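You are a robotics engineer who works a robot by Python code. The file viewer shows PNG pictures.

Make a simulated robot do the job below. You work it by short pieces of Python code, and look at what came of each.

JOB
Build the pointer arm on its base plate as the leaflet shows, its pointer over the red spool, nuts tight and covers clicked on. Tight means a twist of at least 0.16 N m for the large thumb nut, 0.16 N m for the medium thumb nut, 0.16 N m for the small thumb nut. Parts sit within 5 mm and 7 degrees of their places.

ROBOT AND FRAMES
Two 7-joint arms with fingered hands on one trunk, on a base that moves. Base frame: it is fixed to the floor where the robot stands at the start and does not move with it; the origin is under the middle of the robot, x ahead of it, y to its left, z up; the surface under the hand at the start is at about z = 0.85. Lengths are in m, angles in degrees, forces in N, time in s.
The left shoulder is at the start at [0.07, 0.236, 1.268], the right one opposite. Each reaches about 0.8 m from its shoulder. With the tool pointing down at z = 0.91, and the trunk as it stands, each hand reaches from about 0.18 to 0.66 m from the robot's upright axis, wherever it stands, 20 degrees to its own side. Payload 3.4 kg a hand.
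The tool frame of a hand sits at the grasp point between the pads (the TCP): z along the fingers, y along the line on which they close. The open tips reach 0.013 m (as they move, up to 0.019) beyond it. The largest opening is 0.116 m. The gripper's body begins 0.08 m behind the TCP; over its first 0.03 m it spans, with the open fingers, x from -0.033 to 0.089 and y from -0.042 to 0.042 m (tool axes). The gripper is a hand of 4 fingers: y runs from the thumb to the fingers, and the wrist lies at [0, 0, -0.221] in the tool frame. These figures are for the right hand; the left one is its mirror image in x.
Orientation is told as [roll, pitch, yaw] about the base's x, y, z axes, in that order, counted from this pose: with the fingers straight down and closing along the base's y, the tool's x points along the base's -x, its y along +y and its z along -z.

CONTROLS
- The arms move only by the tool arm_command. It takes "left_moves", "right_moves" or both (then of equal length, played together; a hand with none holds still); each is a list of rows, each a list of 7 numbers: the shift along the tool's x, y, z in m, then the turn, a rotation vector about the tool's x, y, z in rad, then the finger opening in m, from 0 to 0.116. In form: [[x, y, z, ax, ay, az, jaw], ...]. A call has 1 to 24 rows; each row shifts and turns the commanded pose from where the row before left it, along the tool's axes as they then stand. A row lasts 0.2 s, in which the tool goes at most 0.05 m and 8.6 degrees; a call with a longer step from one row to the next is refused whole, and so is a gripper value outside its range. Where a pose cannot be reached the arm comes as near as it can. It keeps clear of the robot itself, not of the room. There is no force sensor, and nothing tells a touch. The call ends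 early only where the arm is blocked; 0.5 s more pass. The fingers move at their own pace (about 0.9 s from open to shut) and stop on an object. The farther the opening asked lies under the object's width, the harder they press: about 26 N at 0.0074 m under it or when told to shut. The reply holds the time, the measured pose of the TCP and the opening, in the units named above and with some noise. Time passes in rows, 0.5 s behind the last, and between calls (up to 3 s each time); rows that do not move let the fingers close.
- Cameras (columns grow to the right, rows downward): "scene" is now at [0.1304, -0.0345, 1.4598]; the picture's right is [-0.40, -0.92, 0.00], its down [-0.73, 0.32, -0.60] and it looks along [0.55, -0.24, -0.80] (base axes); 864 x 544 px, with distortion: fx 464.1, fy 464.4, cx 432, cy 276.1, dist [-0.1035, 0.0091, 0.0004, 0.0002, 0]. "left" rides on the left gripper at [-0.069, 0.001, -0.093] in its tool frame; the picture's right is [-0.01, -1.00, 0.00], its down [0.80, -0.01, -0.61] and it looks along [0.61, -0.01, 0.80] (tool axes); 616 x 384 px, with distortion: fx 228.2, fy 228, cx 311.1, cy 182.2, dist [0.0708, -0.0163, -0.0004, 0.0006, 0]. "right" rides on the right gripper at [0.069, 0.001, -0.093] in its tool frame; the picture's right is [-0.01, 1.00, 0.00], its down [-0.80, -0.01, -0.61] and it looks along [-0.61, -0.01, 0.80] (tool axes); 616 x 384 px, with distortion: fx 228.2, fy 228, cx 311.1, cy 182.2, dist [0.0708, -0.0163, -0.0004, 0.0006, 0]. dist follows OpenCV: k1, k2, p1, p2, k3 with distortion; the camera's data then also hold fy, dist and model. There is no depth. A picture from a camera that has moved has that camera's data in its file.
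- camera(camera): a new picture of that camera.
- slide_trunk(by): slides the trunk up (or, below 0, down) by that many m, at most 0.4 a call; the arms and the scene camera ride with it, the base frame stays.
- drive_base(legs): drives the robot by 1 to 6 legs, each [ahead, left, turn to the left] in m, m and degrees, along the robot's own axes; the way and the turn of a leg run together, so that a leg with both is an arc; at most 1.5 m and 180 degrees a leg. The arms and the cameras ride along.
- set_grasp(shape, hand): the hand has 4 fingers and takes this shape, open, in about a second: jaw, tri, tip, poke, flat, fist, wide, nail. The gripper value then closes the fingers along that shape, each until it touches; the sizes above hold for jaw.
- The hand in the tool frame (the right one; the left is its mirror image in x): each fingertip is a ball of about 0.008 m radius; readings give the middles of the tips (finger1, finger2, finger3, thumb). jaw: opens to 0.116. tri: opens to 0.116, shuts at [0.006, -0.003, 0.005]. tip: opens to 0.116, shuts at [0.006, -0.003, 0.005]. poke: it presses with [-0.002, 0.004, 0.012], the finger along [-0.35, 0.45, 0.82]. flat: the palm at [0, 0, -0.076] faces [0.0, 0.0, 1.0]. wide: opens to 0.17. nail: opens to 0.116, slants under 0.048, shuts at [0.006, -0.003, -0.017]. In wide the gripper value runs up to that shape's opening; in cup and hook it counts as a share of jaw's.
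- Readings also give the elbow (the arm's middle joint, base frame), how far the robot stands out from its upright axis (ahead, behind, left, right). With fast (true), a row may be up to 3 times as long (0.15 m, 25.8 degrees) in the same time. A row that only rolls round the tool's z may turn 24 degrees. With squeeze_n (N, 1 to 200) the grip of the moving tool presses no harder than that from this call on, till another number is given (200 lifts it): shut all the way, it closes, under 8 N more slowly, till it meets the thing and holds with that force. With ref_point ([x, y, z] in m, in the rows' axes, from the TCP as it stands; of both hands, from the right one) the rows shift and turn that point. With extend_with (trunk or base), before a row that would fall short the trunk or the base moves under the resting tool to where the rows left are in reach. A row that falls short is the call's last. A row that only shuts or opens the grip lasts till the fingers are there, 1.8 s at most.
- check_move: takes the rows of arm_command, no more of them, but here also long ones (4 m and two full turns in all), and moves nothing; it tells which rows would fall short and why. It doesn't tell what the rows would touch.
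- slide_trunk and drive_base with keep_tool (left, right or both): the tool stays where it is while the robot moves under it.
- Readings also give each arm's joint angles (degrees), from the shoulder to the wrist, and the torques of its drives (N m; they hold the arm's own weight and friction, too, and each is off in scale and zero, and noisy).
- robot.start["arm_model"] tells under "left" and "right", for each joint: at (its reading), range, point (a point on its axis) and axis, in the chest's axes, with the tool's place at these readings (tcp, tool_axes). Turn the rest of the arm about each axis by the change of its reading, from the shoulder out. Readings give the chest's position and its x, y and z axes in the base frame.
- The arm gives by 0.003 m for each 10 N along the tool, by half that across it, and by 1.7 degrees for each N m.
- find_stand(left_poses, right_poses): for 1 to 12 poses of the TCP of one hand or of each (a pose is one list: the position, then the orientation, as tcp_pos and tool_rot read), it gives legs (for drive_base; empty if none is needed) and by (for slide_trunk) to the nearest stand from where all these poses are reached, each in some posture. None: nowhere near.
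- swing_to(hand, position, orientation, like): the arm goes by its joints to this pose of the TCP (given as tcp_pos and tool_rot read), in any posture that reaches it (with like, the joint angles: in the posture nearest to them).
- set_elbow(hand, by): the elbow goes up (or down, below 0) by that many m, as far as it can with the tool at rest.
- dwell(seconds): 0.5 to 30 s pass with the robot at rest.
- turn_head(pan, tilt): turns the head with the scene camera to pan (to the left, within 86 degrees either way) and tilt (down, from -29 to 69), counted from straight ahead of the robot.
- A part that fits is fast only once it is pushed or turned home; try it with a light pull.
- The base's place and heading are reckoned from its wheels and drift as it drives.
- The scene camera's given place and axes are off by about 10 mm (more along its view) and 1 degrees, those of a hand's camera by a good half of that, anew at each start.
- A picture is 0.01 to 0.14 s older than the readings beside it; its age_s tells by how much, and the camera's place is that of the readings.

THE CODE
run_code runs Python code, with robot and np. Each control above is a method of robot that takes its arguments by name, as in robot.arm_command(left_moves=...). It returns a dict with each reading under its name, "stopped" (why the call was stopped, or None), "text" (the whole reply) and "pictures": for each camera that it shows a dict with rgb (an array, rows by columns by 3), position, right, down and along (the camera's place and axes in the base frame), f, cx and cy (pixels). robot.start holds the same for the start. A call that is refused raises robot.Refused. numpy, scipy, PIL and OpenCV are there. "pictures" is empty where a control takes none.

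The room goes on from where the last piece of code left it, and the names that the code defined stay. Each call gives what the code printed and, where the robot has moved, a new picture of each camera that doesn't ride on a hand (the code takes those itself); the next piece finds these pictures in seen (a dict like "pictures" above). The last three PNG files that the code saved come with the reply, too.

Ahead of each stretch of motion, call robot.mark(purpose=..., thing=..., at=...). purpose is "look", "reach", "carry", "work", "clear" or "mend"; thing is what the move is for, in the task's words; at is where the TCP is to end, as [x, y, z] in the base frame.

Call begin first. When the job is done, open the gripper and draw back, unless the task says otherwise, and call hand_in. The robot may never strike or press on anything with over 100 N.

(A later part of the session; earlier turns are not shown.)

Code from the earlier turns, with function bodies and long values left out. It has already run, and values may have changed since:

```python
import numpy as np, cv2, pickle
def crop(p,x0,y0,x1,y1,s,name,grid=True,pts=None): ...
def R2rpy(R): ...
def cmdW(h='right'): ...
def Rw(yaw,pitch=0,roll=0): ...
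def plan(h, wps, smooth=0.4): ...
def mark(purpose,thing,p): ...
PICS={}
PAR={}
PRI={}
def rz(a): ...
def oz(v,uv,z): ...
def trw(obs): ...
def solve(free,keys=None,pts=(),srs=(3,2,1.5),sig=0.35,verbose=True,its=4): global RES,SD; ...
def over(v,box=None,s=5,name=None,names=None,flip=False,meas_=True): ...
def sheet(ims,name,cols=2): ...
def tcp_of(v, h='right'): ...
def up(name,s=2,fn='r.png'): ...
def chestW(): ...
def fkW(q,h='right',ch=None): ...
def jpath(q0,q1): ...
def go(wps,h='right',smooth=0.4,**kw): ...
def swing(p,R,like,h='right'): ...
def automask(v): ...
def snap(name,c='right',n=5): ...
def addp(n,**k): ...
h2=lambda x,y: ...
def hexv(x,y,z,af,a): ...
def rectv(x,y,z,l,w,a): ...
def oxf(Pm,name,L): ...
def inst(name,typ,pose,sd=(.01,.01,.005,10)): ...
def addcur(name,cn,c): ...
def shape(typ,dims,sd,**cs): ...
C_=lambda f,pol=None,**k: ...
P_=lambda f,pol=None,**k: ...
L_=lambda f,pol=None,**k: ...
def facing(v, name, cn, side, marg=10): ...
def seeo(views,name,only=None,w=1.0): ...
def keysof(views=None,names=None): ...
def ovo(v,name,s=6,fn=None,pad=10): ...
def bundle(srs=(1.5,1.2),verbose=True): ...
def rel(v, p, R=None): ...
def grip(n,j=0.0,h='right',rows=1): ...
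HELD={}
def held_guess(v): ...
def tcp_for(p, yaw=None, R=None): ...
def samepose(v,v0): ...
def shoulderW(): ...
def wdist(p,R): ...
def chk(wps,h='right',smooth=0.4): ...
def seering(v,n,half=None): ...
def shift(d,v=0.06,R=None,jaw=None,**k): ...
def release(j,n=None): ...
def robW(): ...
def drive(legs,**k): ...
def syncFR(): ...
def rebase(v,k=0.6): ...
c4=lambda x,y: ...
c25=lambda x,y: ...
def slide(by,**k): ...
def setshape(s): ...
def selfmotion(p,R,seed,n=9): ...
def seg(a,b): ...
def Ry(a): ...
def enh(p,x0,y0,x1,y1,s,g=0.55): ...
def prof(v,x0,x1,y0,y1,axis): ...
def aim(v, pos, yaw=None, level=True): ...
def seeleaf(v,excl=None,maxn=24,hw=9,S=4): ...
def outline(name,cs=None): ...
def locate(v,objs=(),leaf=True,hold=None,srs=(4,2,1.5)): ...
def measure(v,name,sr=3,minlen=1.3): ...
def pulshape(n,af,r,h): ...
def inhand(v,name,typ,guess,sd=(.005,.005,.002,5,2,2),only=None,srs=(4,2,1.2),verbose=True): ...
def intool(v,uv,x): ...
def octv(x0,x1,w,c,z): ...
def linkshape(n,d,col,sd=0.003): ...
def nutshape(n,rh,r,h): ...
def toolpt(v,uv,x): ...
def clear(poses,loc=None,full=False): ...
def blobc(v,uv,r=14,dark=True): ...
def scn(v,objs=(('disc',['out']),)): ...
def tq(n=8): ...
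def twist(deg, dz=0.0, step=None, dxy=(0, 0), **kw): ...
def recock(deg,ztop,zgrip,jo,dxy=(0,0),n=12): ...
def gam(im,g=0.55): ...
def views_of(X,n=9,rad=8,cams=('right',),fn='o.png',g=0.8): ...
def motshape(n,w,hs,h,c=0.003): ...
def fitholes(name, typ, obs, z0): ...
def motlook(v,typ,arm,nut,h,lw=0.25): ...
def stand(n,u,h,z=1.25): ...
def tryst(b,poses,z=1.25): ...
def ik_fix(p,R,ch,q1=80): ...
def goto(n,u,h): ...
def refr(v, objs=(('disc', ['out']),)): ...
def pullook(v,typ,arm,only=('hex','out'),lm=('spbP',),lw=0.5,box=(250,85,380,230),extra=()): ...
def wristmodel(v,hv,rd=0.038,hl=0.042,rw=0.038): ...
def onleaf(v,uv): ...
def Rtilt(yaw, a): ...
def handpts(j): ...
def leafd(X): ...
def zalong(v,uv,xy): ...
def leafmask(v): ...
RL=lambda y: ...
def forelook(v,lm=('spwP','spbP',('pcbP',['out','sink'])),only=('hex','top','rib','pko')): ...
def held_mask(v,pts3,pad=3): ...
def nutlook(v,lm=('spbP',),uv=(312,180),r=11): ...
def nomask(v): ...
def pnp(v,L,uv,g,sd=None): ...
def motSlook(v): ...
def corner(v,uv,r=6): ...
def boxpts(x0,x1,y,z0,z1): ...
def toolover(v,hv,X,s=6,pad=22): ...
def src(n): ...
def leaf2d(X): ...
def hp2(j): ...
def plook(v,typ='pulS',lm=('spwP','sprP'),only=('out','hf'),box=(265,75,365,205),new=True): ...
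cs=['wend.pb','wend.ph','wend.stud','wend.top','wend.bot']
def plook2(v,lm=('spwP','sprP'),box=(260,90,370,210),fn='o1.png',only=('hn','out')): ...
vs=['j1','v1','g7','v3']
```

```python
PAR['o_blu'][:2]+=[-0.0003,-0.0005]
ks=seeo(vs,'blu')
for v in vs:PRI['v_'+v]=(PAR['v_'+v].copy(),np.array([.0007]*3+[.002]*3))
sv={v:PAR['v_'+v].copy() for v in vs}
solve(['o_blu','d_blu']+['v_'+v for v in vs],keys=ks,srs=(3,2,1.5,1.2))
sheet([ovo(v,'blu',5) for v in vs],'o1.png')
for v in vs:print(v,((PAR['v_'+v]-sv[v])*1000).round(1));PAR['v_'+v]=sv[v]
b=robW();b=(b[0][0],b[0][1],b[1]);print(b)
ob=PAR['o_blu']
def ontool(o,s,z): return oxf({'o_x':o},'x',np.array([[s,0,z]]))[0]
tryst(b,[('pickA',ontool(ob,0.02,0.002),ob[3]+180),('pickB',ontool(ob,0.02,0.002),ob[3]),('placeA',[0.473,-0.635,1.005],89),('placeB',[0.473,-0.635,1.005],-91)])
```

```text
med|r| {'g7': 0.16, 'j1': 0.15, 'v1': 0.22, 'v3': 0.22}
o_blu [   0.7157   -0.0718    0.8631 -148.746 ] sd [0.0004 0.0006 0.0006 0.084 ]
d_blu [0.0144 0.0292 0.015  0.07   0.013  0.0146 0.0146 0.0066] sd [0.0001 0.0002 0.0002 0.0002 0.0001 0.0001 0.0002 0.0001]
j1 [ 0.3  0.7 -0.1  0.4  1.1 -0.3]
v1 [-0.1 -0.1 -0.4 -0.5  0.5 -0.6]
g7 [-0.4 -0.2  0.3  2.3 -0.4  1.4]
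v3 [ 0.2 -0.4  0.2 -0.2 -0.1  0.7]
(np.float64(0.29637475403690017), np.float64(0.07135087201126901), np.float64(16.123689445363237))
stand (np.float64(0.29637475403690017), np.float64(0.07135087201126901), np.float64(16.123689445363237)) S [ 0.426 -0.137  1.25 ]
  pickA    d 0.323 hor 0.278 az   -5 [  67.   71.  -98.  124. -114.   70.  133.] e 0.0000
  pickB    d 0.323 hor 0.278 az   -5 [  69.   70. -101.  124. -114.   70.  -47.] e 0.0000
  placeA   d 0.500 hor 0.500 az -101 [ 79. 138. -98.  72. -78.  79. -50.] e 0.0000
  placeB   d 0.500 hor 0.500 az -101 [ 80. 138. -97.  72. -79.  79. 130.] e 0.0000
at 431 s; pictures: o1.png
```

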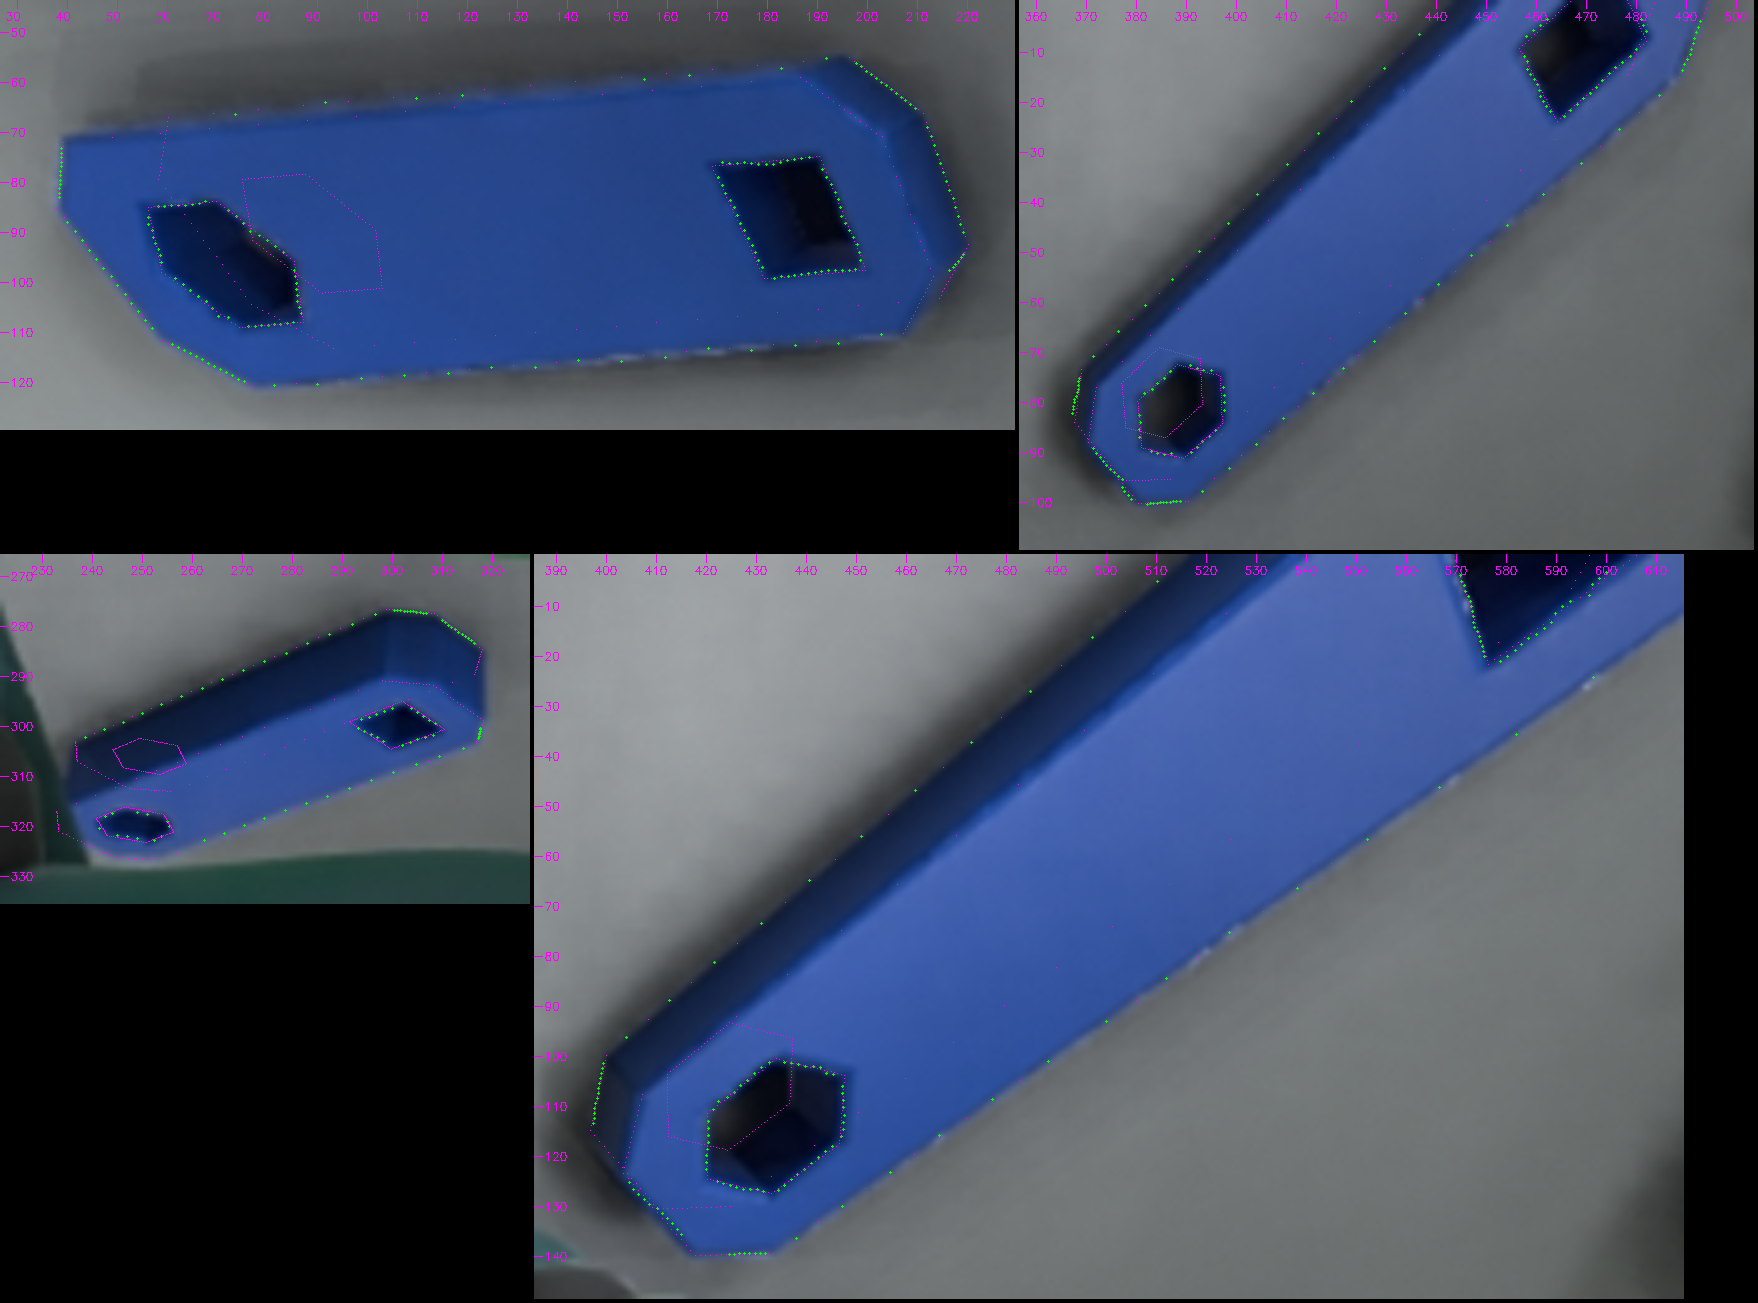

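```python
mark('clear','small pulley',[0.473,-0.615,1.05])
release(0.03)
pc,Rc=cmdW()
go([(pc+[0,0,0.052],Rc,0.041,0.14)],smooth=0.2)
v='u10';snap(v);PRI['v_'+v]=(np.zeros(6),np.array([.002]*6));locate(v,('spwP','sprP'),srs=(6,4,2,1.5))
a=over(v,(260,70,370,190),8,None,cs)
sheet([a,gam(crop(PICS[v],260,70,370,190,8,None),0.8)],'o2.png')
up(v,2,'p2.png')
```

```text
right t=433.4 W [ 0.4712 -0.6138  1.0463] [-0.3 -1.  58.7] err mm [-3.4 -2.1 -2.2] deg [-0.32 -0.57  0.27] op 0.0419 q [94.0, 143.0, -85.7, 79.2, -93.3, 95.9, -16.6] tq [-6.01, -1.65, 6.47, -0.15, 0.17, 0.13, 0.03] chest z 1.251
u10 leaf pts 14 corr [-2.5 -0.5 -0.   1.1 -1.7  1.4] sd [0.21 0.27 0.41 0.95 1.14 0.45] res {'spwP.lab': 0.19, 'spwP.hub': 0.07, 'sprP.lab': 0.12, 'sprP.hub': 0.14, 'pt': 0.08}
at 433 s; pictures: scene, o2.png, p2.png
```

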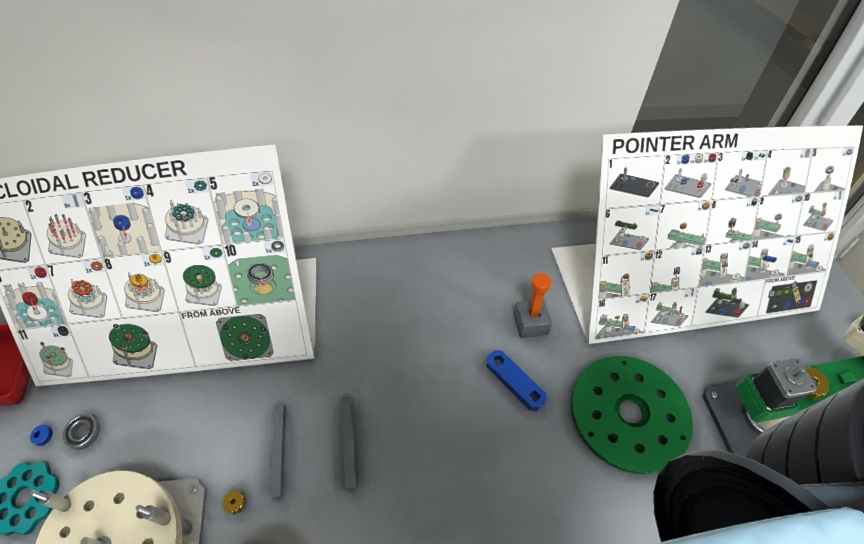

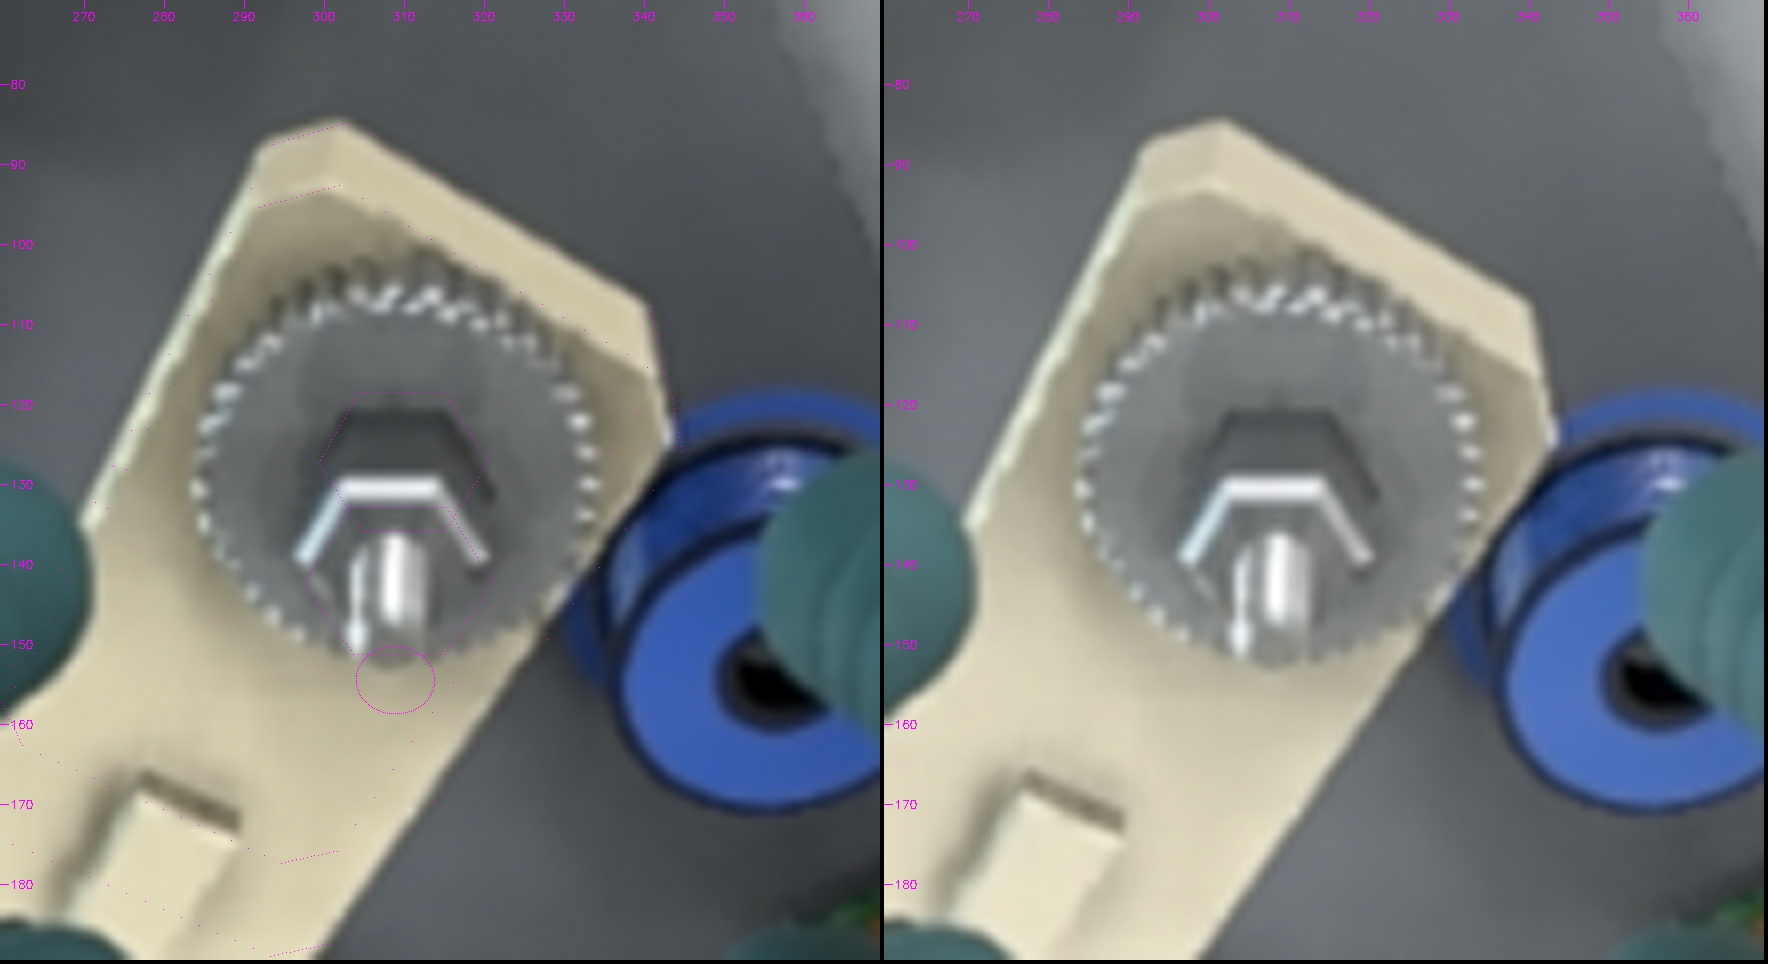

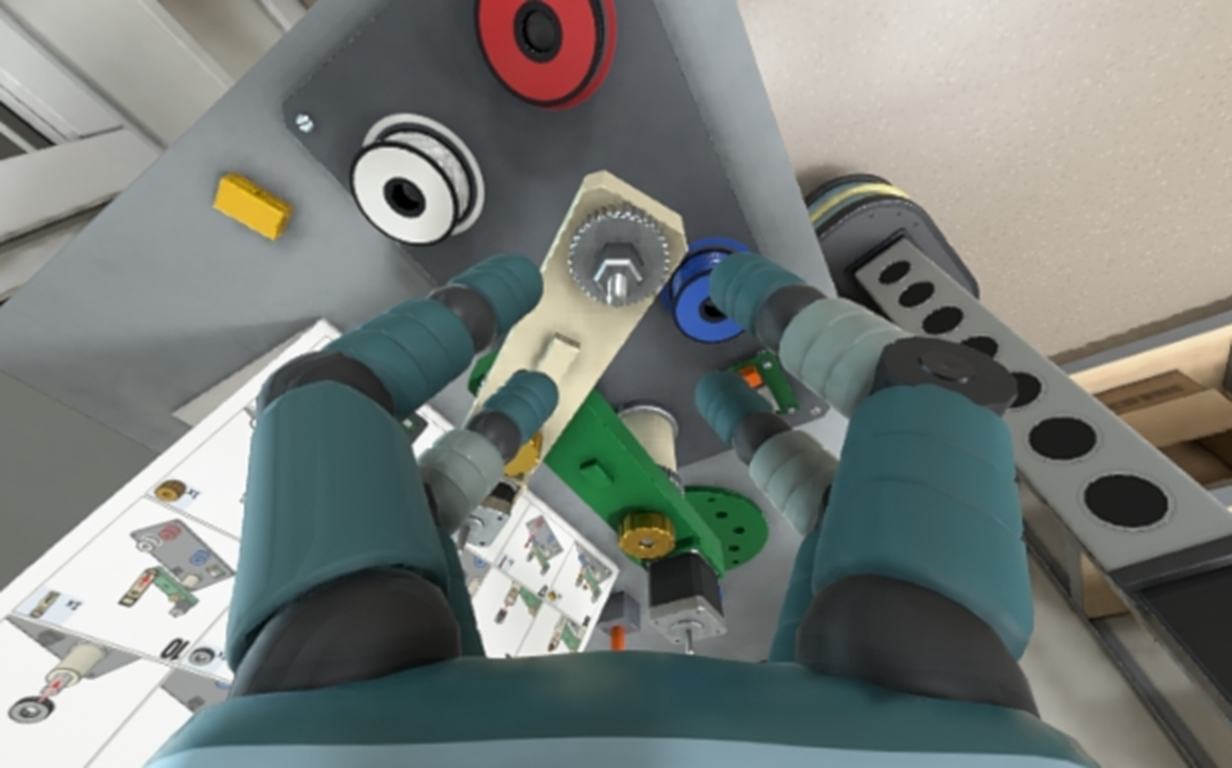

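```python
v='u10'
inst('pulSP','pulS',[0.4731,-0.6156,0.992,-31.2],sd=(.002,.002,.002,2))
ks=seeo(v,'pulSP',['out','foot']);solve(['o_pulSP'],keys=ks,srs=(2,1.5))
e59=np.array([np.cos(np.radians(58.8)),np.sin(np.radians(58.8))])
for z in (1.001,1.003,1.005):
    q=oz(v,np.array([[302.0,129.3],[314.6,129.3]]),z);print(z,q.mean(0)[:2]+0.0068*e59,oz(v,np.array([308.0,149.3]),z+0.014))
for z in (0.990,0.992):
    q=oz(v,np.array([[302.3,120.6],[314.8,120.8]]),z);print(z,q.mean(0)[:2]+0.0073*e59)
ob=PAR['o_blu'];gp=ontool(ob,0.02,0);Rb=Rw(ob[3]+180)
for vv,uv in (('S40',[(514,306),(543,302),(551,317),(549,333),(519,337),(519,322)]),):
    print(oz(vv,np.array(uv,float),0.88).round(3))
wps=[((0.50,-0.585,1.06),Rw(56),0.041,0.24),((0.60,-0.46,1.065),Rw(50),0.041,0.245),((0.668,-0.27,1.06),Rw(42),0.041,0.245),((gp[0]-0.006,gp[1]-0.02,1.02),Rb,0.041,0.245),((gp[0],gp[1],0.96),Rb,0.041,0.22),((gp[0],gp[1],0.893),Rb,0.041,0.15)]
P=plan('right',wps,0.4);print(len(P));clear(P)
print('ptr',[round(float(np.min(np.linalg.norm((hp2(0.041)@R.T+p-[0.775,-0.133,0.955])*[1,1,0.7],axis=1))),3) for p,R,j in P])
```

```text
med|r| {'u10': 0.45}
o_pulSP [  0.4737  -0.6157   0.9905 -31.1977] sd [0.0002 0.0002 0.0008 2.    ]
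1.001 [ 0.4741 -0.6158] [ 0.4741 -0.6157  1.015 ]
1.003 [ 0.4735 -0.6166] [ 0.4735 -0.6167  1.017 ]
1.005 [ 0.473  -0.6174] [ 0.4728 -0.6176  1.019 ]
0.99 [ 0.4738 -0.6164]
0.992 [ 0.4733 -0.6171]
[[ 0.791 -0.111  0.88 ]
 [ 0.791 -0.157  0.88 ]
 [ 0.764 -0.161  0.88 ]
 [ 0.738 -0.15   0.88 ]
 [ 0.738 -0.105  0.88 ]
 [ 0.762 -0.112  0.88 ]]
18
min leaf 0.089 wall 0.226
ptr [0.519, 0.488, 0.444, 0.401, 0.357, 0.311, 0.265, 0.221, 0.18, 0.143, 0.113, 0.079, 0.057, 0.049, 0.04, 0.03, 0.03, 0.032]
at 433 s; pictures: none, as the robot has not moved
```

```python
mark('reach','blue link',gp+[0,0,0.0015])
go(wps)
v='x1';snap(v);snap('S41','scene')
PRI['v_'+v]=(np.zeros(6),np.array([.003]*3+[.002]*3))
inst('b2','blu',PAR['o_blu'],sd=(.005,.005,.002,2));ks=seeo(v,'b2');solve(['o_b2'],keys=ks,srs=(8,4,2,1.5))
t,R=tcp_of(v);print(t,R2rpy(R),(R.T@(PAR['o_b2'][:3]-t)*1000).round(1))
over(v,(150,20,470,300),4,'o1.png')
crop(PICS['S41'],420,200,640,440,4,'p1.png')
```

```text
right t=437.6 W [ 0.6947 -0.0835  0.8916] [-0.4 -0.2 31.6] err mm [-3.9 -1.3 -1.4] deg [-0.24 -0.38  0.37] op 0.042 q [72.3, 73.6, -100.1, 128.8, -112.2, 72.5, 133.8] tq [6.56, 1.34, 5.02, 1.17, 0.19, 0.17, 0.11] chest z 1.2518
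med|r| {'x1': 0.27}
o_b2 [   0.7152   -0.0721    0.8621 -148.2195] sd [0.0001 0.0001 0.0001 0.0835]
[ 0.6959 -0.0834  0.8911] [-0.3082 -0.208  31.4745] [-22.2  -0.2  29.1]
at 438 s; pictures: scene, o1.png, p1.png
```

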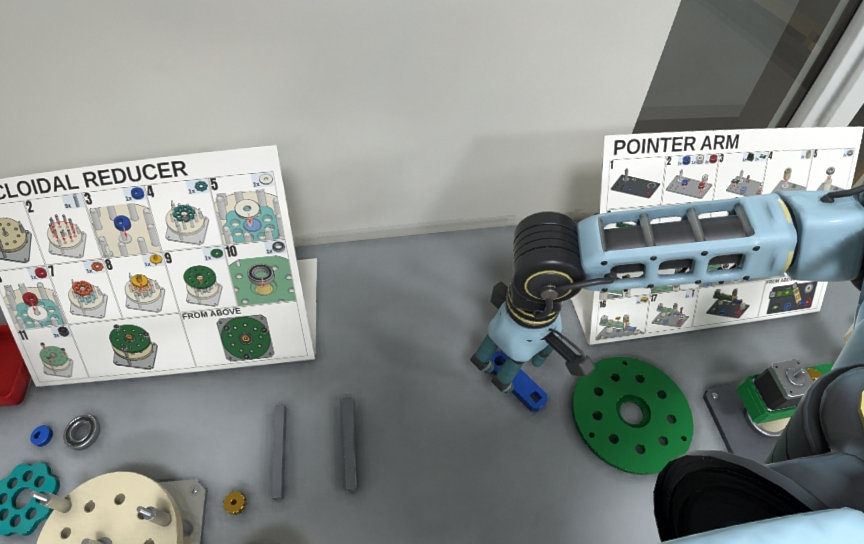

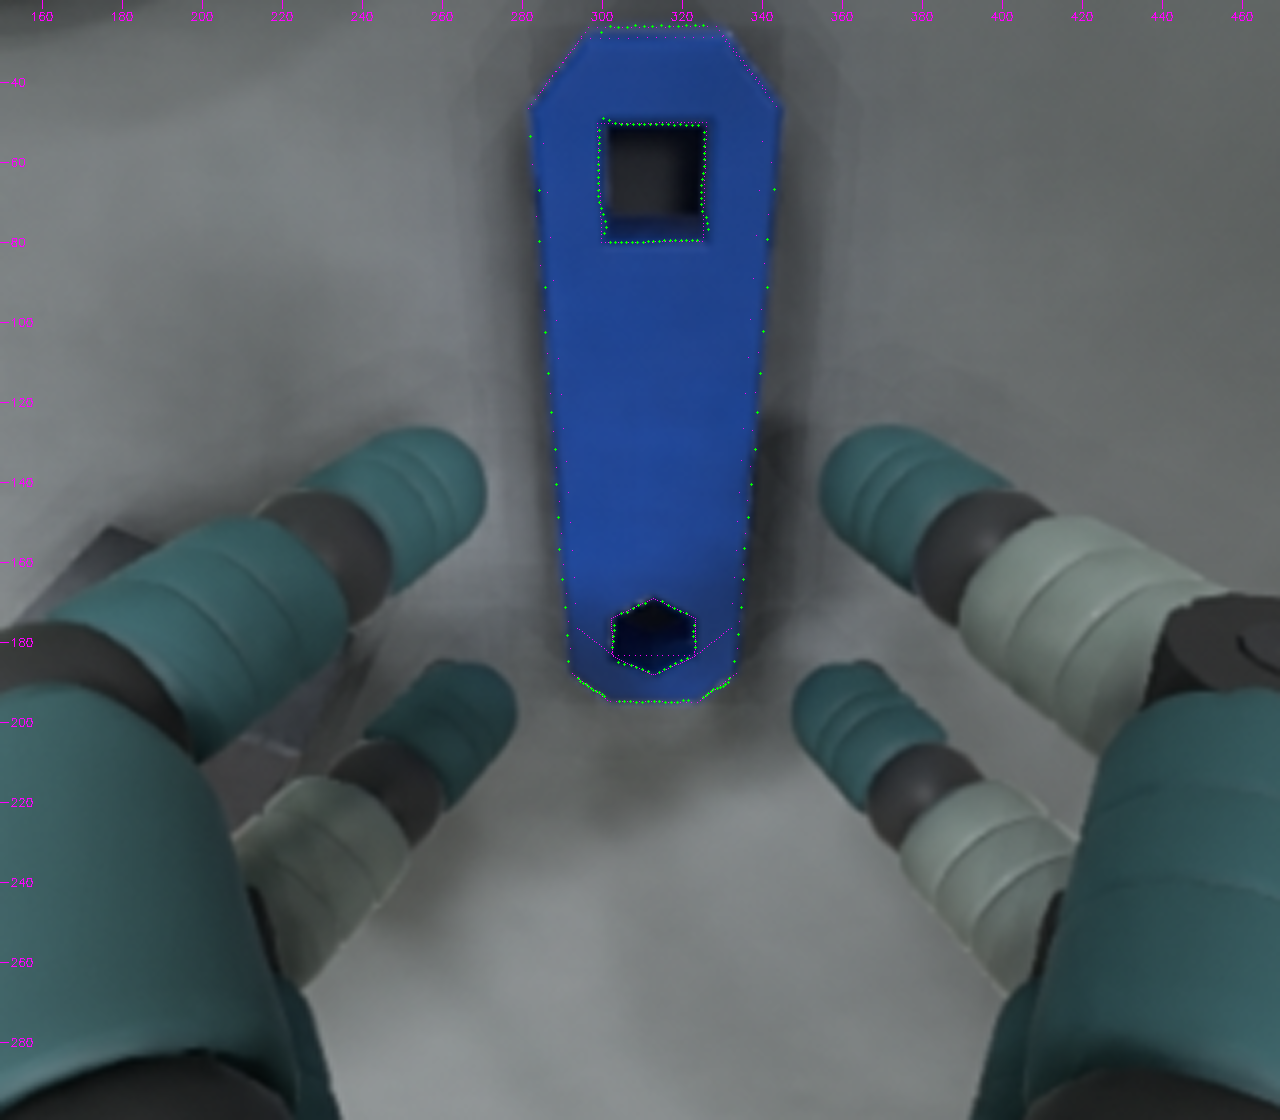

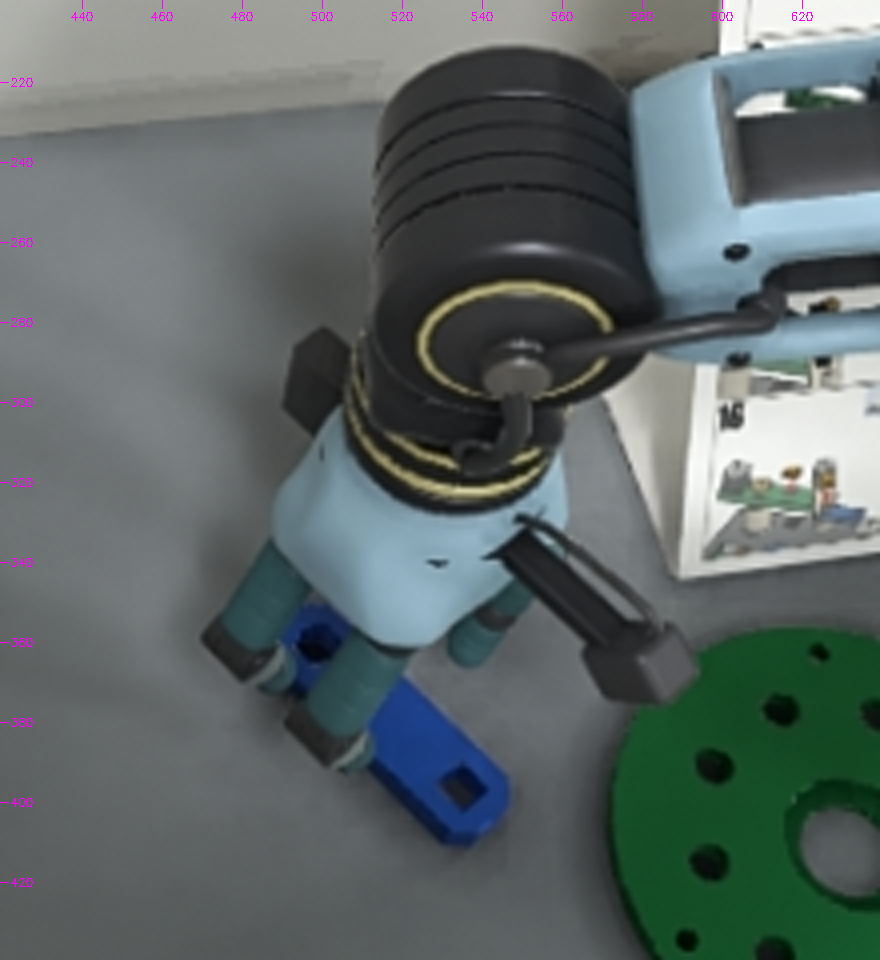

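```python
b0=oz(v,np.array([238,177.]),0.849).ravel();tp=zalong(v,(223.5,208),b0);print(b0,tp,oz(v,np.array([177,151.]),0.849))
ob2=PAR['o_b2'].copy();tg=ontool(ob2,0.021,0.0013);Rb=Rw(ob2[3]+180)
loc=Rb.T@(tp-tg);print('holder top corner in the tool frame at grip',loc)
if abs(loc[1])>0.05 or loc[0]<-0.036:
    a,Ra=rel(v,tg,Rb)
    go([(a+[0,0,0.012],Ra,0.039,0.08),(a,Ra,0.037,0.05)],smooth=0.2)
    grip(20)
    v='x2';snap(v)
    inhand(v,'H','blu',[*ob2,0,0],sd=(.003,.003,.002,3,1,1),srs=(5,3,2,1.5))
    over(v,(200,10,430,250),4,'o2.png')
```

```text
[ 0.7513 -0.1162  0.849 ] [ 0.7513 -0.1164  0.8825] [ 0.7519 -0.1591  0.849 ]
holder top corner in the tool frame at grip [-0.0283 -0.0567 -0.0191]
right t=439.2 W [ 0.6977 -0.0832  0.8638] [-0.4 -0.2 31.6] err mm [-2.3 -1.3 -1.5] deg [-0.39 -0.72  0.06] op 0.0372 q [69.2, 71.0, -101.4, 125.1, -115.2, 69.3, 134.1] tq [6.42, 2.22, 4.76, 1.57, 0.0, 0.06, 0.08] chest z 1.2518
right t=440.4 W [ 0.6967 -0.0831  0.8641] [-0.4 -0.1 31.6] err mm [-3.2 -1.2 -1.2] deg [-0.44 -0.63  0.06] op 0.0264 q [69.2, 71.1, -101.5, 125.1, -115.2, 69.2, 134.1] tq [6.62, 1.77, 4.75, 1.51, 0.03, 0.16, 0.1] chest z 1.2518
 tips [[0.0188, 0.0206, 0.004], [-0.0189, 0.0213, 0.0034], [-0.0197, -0.019, 0.0036], [0.0177, -0.0191, 0.0044]]
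in hand x2 tool xyz mm [-20.07   0.49   0.63] world [   0.7147   -0.072     0.8637 -148.6623   -1.0307   -0.006 ] sd [0.0001 0.0001 0.0001 0.0822 0.4776 0.3136] res 0.2
at 440 s; pictures: scene, o2.png
```

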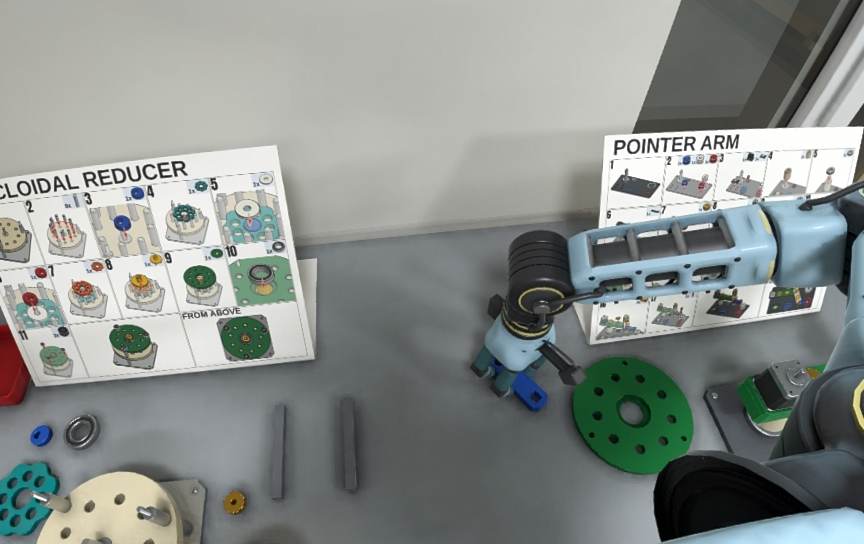

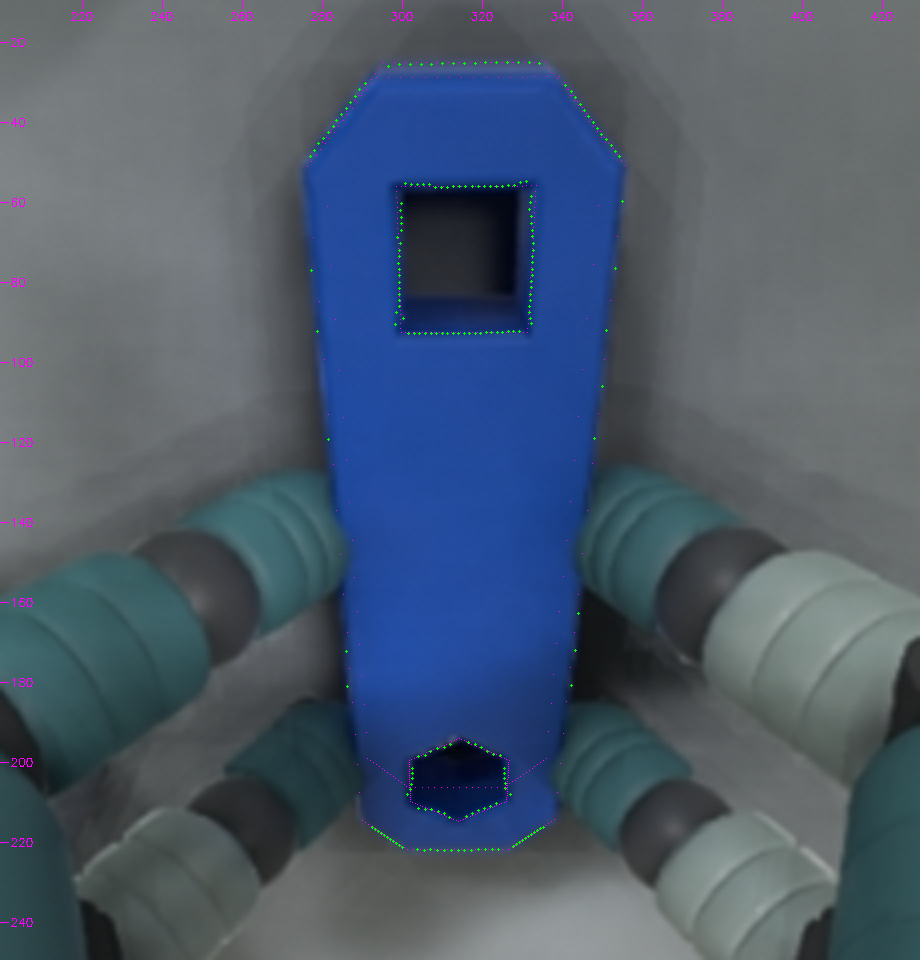

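```python
Rg=tcp_of('x2')[1];yg=R2rpy(Rg)[2];yH=PAR['o_H'][3]
Rt=rz(-91.2-yH)@Rg;print(R2rpy(Rt))
wpost=np.array([0.4738,-0.6160])
tg=np.r_[wpost,1.041]-Rt@HELD['p']+[0.003,0.0012,0.0008]
pc,Rc=cmdW();Rt_c=Rw(R2rpy(Rt)[2]-0.2)
wps=[(pc+[0,0,0.02],Rc,0,0.1),(pc+[-0.008,0.0,0.11],Rc,0,0.22),((0.68,-0.13,1.04),Rw(40),0,0.24),((0.665,-0.28,1.065),Rw(55),0,0.245),((0.59,-0.49,1.068),Rw(74),0,0.245),((tg[0],tg[1],1.058),Rt_c,0,0.24),(tg,Rt_c,0,0.08)]
P=plan('right',wps,0.4);print(len(P));clear(P)
print('ptr',[round(float(np.min(np.linalg.norm((hp2(0.026)@R.T+p-[0.775,-0.133,0.955])*[1,1,0.7],axis=1))),3) for p,R,j in P])
mark('carry','blue link',[tg[0],tg[1],1.006])
go(wps)
def blook(v,lm=('spwP','sprP'),new=True,only=('hex','sq','top')):
    if new:snap(v)
    PRI['v_'+v]=(np.zeros(6),np.array([.002]*6));automask(v)
    inhand(v,'H','blu',held_guess(v),sd=(.001,.001,.001,2,1,1),only=only,srs=(3,2,1.5),verbose=False)
    locate(v,lm,leaf=True,hold=3,srs=(6,4,2,1.5))
    inhand(v,'H','blu',held_guess(v),sd=(.001,.001,.001,2,1,1),only=only,srs=(2,1.5))
snap('x3');up('x3',2,'o1.png')
```

```text
[-0.284  -0.1375 88.9864]
20
min leaf 0.089 wall 0.224
ptr [0.038, 0.035, 0.035, 0.051, 0.063, 0.076, 0.097, 0.129, 0.166, 0.206, 0.248, 0.292, 0.335, 0.378, 0.42, 0.46, 0.501, 0.53, 0.54, 0.54]
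right t=445.5 W [ 0.4739 -0.6395  1.0417] [-0.5  0.2 89.1] err mm [-3.  -4.6 -0.7] deg [-0.21 -0.5   0.34] op 0.0264 q [93.4, 138.6, -86.4, 71.2, -94.0, 94.2, -50.5] tq [-5.77, -0.48, 6.19, 0.36, 0.13, 0.11, 0.11] chest z 1.2507
at 445 s; pictures: scene, o1.png
```

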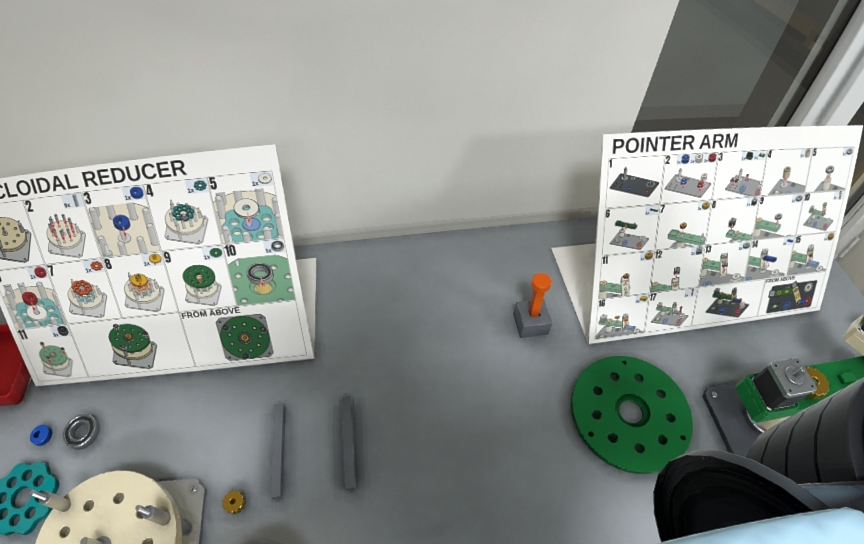

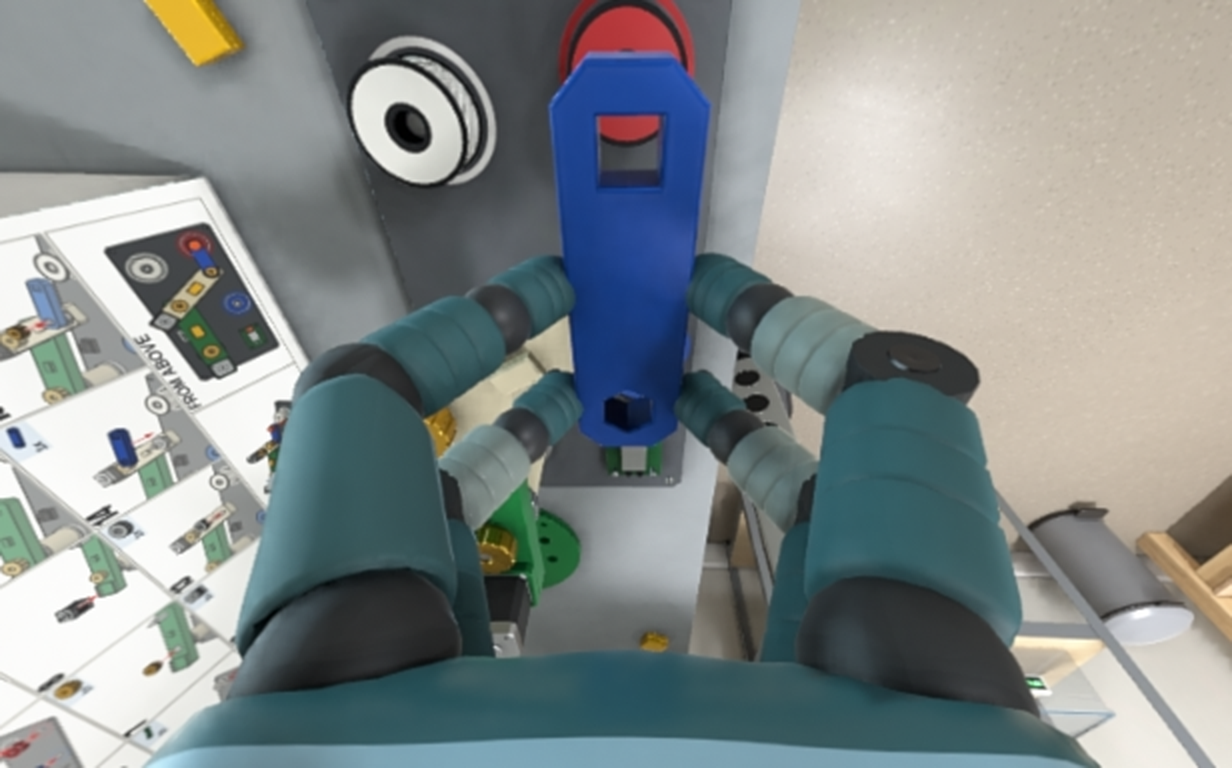

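```python
blook('x3',new=False)
print('hole bottom',oxf(PAR,'H',np.array([[0,0,-.0145]]))[0],'post',wpost)
over('x3',(160,0,400,260),4,'o2.png',['H.hex','H.sq','H.top','spwP.lab','spwP.hub','sprP.lab','wend.top','pulSP.out','foreP.rib'])
```

```text
x3 leaf pts 23 corr [-1.8 -0.1 -0.3 -0.6 -1.7 -1.5] sd [0.24 0.24 0.34 0.87 1.09 0.33] res {'spwP.lab': 0.26, 'spwP.hub': 0.07, 'sprP.lab': 0.05, 'pt': 0.07}
in hand x3 tool xyz mm [-19.06   0.41  -1.32] world [  0.4733  -0.6197   1.0419 -91.1718  -2.9471  -2.4228] sd [0.0001 0.0001 0.0001 0.0828 0.1803 0.5367] res 0.23
hole bottom [ 0.4739 -0.6205  1.0274] post [ 0.4738 -0.616 ]
at 445 s; pictures: o2.png
```

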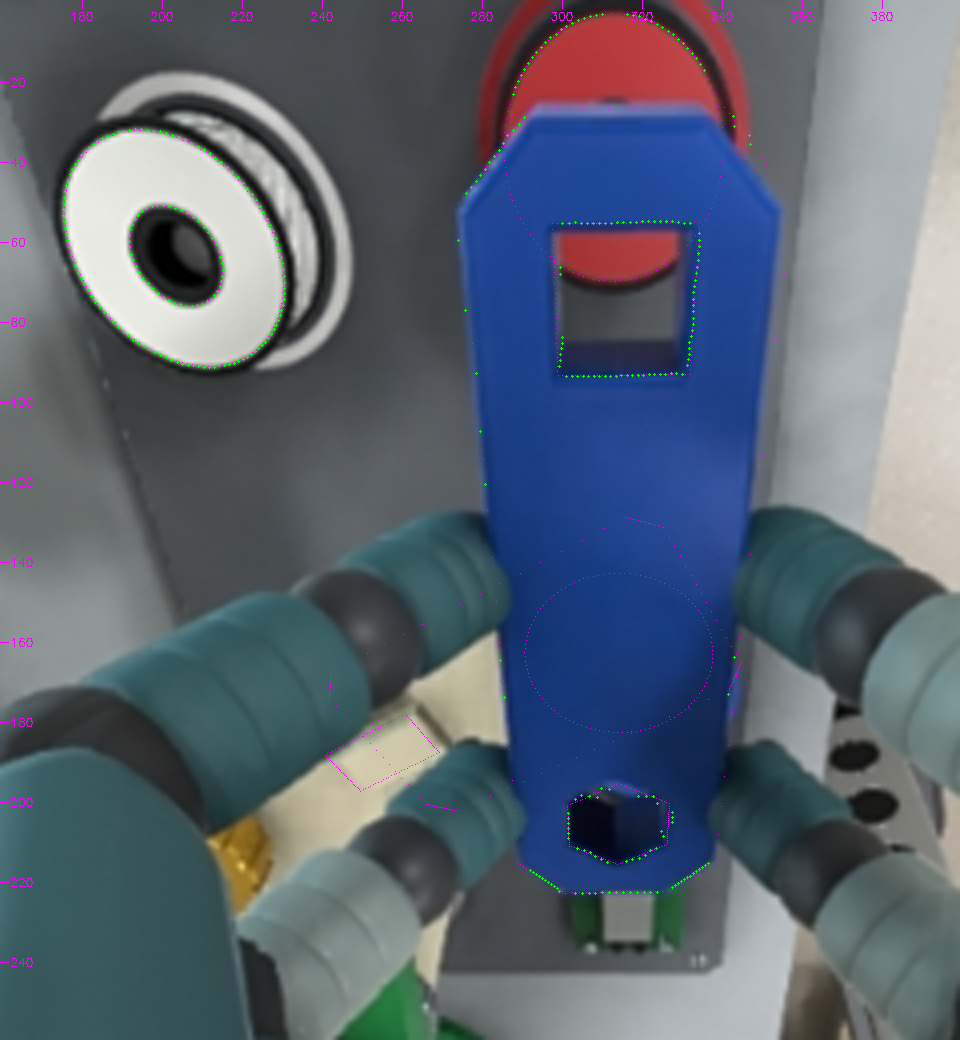

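```python
def bluemask(v):
    a=PICS[v]['rgb'].astype(np.float32);b=(a[...,2]-a[...,0])/(a.sum(2)+30);g=(a[...,2]-a[...,1])/(a.sum(2)+30);return np.minimum(b,g*1.5)
def edge_x(v,y,x0,x1):
    b=bluemask(v)[y-2:y+3,x0:x1].mean(0);th=(b.max()+b.min())/2;i=np.where((b[:-1]-th)*(b[1:]-th)<=0)[0];return [round(float(x0+k+(th-b[k])/(b[k+1]-b[k])),2) for k in i]
def edge_y(v,x,y0,y1):
    b=bluemask(v)[y0:y1,x-2:x+3].mean(1);th=(b.max()+b.min())/2;i=np.where((b[:-1]-th)*(b[1:]-th)<=0)[0];return [round(float(y0+k+(th-b[k])/(b[k+1]-b[k])),2) for k in i]
for v in ('x2','x3'):
    print(v,[edge_x(v,y,265,365) for y in (100,115,175,210)],edge_y(v,313,216,232),edge_y(v,285,25,55),edge_y(v,345,25,55))
automask('x2');inhand('x2','H','blu',[*ob2,0,0],sd=(.003,.003,.002,3,1,1),srs=(5,3,2,1.5));H2=dict(HELD)
PAR['o_H']=np.array(held_guess('x3'));print(PAR['o_H'],oxf(PAR,'H',np.array([[0,0,-.0145]]))[0])
over('x3',(240,15,390,235),5,'o1.png',['H.hex','H.sq','H.top','H.bot'],meas_=False)
```

```text
x2 [[279.06, 350.69], [280.48, 348.85], [285.29, 343.39], [290.88, 338.69]] [221.96] [37.44] [35.99]
x3 [[278.49, 349.58], [280.06, 347.98], [286.07, 344.48], [289.34, 338.02]] [222.43] [35.88] [37.97]
in hand x2 tool xyz mm [-20.07   0.49   0.63] world [   0.7147   -0.072     0.8637 -148.6623   -1.0307   -0.006 ] sd [0.0001 0.0001 0.0001 0.0822 0.4776 0.3136] res 0.2
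[  0.4732  -0.6187   1.0399 -91.2025  -0.9685  -1.2669] [ 0.4735 -0.619   1.0254]
at 445 s; pictures: o1.png
```

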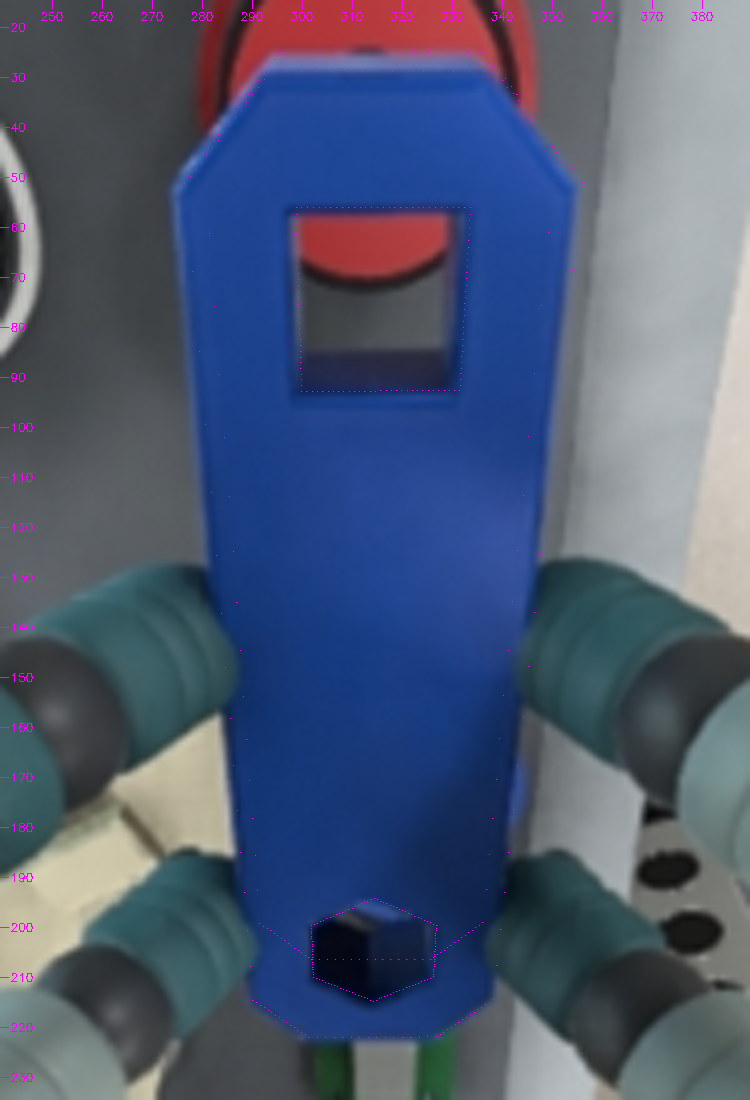

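```python
HELD['p']=H2['p']+[-0.0003,-0.0003,0];H3=dict(HELD)
pc,Rc=cmdW()
go([(pc+[0.0002,0.0024,-0.004],Rc,0,0.03),(pc+[0.0002,0.0024,-0.0195],Rc,0,0.04)],smooth=0.2)
def blook(v,lm=('spwP','sprP'),fn='o1.png',box=(235,140,375,245)):
    snap(v);PRI['v_'+v]=(np.zeros(6),np.array([.002]*6))
    locate(v,lm,leaf=True,hold=3,srs=(6,4,2,1.5));PAR['o_H']=np.array(held_guess(v))
    print('link',PAR['o_H'],'edges',[edge_x(v,y,265,365) for y in (100,115,210)],edge_y(v,313,216,232))
    a=over(v,box,7,None,['H.hex','H.top','pulSP.out','foreP.rib','wend.stud','wend.top'],meas_=False)
    sheet([a,gam(crop(PICS[v],*box,7,None),0.6)],fn)
PAR['o_wend']=np.array([0.4738,-0.6160,0.9815,-151.2]);PAR['d_wend'][5:7]=[0.0215,0.0345]
blook('x4',fn='o2.png')
```

```text
right t=446.7 W [ 0.4757 -0.6341  1.022 ] [-0.5  0.2 89.1] err mm [-1.4 -1.7 -0.9] deg [-0.21 -0.5   0.34] op 0.0264 q [94.6, 139.4, -88.8, 72.8, -94.3, 92.5, -49.7] tq [-5.01, -1.54, 5.91, 0.27, 0.1, -0.06, 0.11] chest z 1.2444
x4 leaf pts 23 corr [-1.6  1.  -1.4 -0.9 -1.1 -1.9] sd [0.21 0.21 0.26 0.83 0.95 0.3 ] res {'spwP.lab': 0.28, 'spwP.hub': 0.08, 'sprP.lab': 0.06, 'sprP.hub': 0.03, 'pt': 0.06}
link [  0.4747  -0.6142   1.0205 -91.1944  -0.9813  -1.2411] edges [[278.46, 349.6], [280.04, 347.98], [289.38, 337.93]] [222.84]
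at 447 s; pictures: scene, o2.png
```

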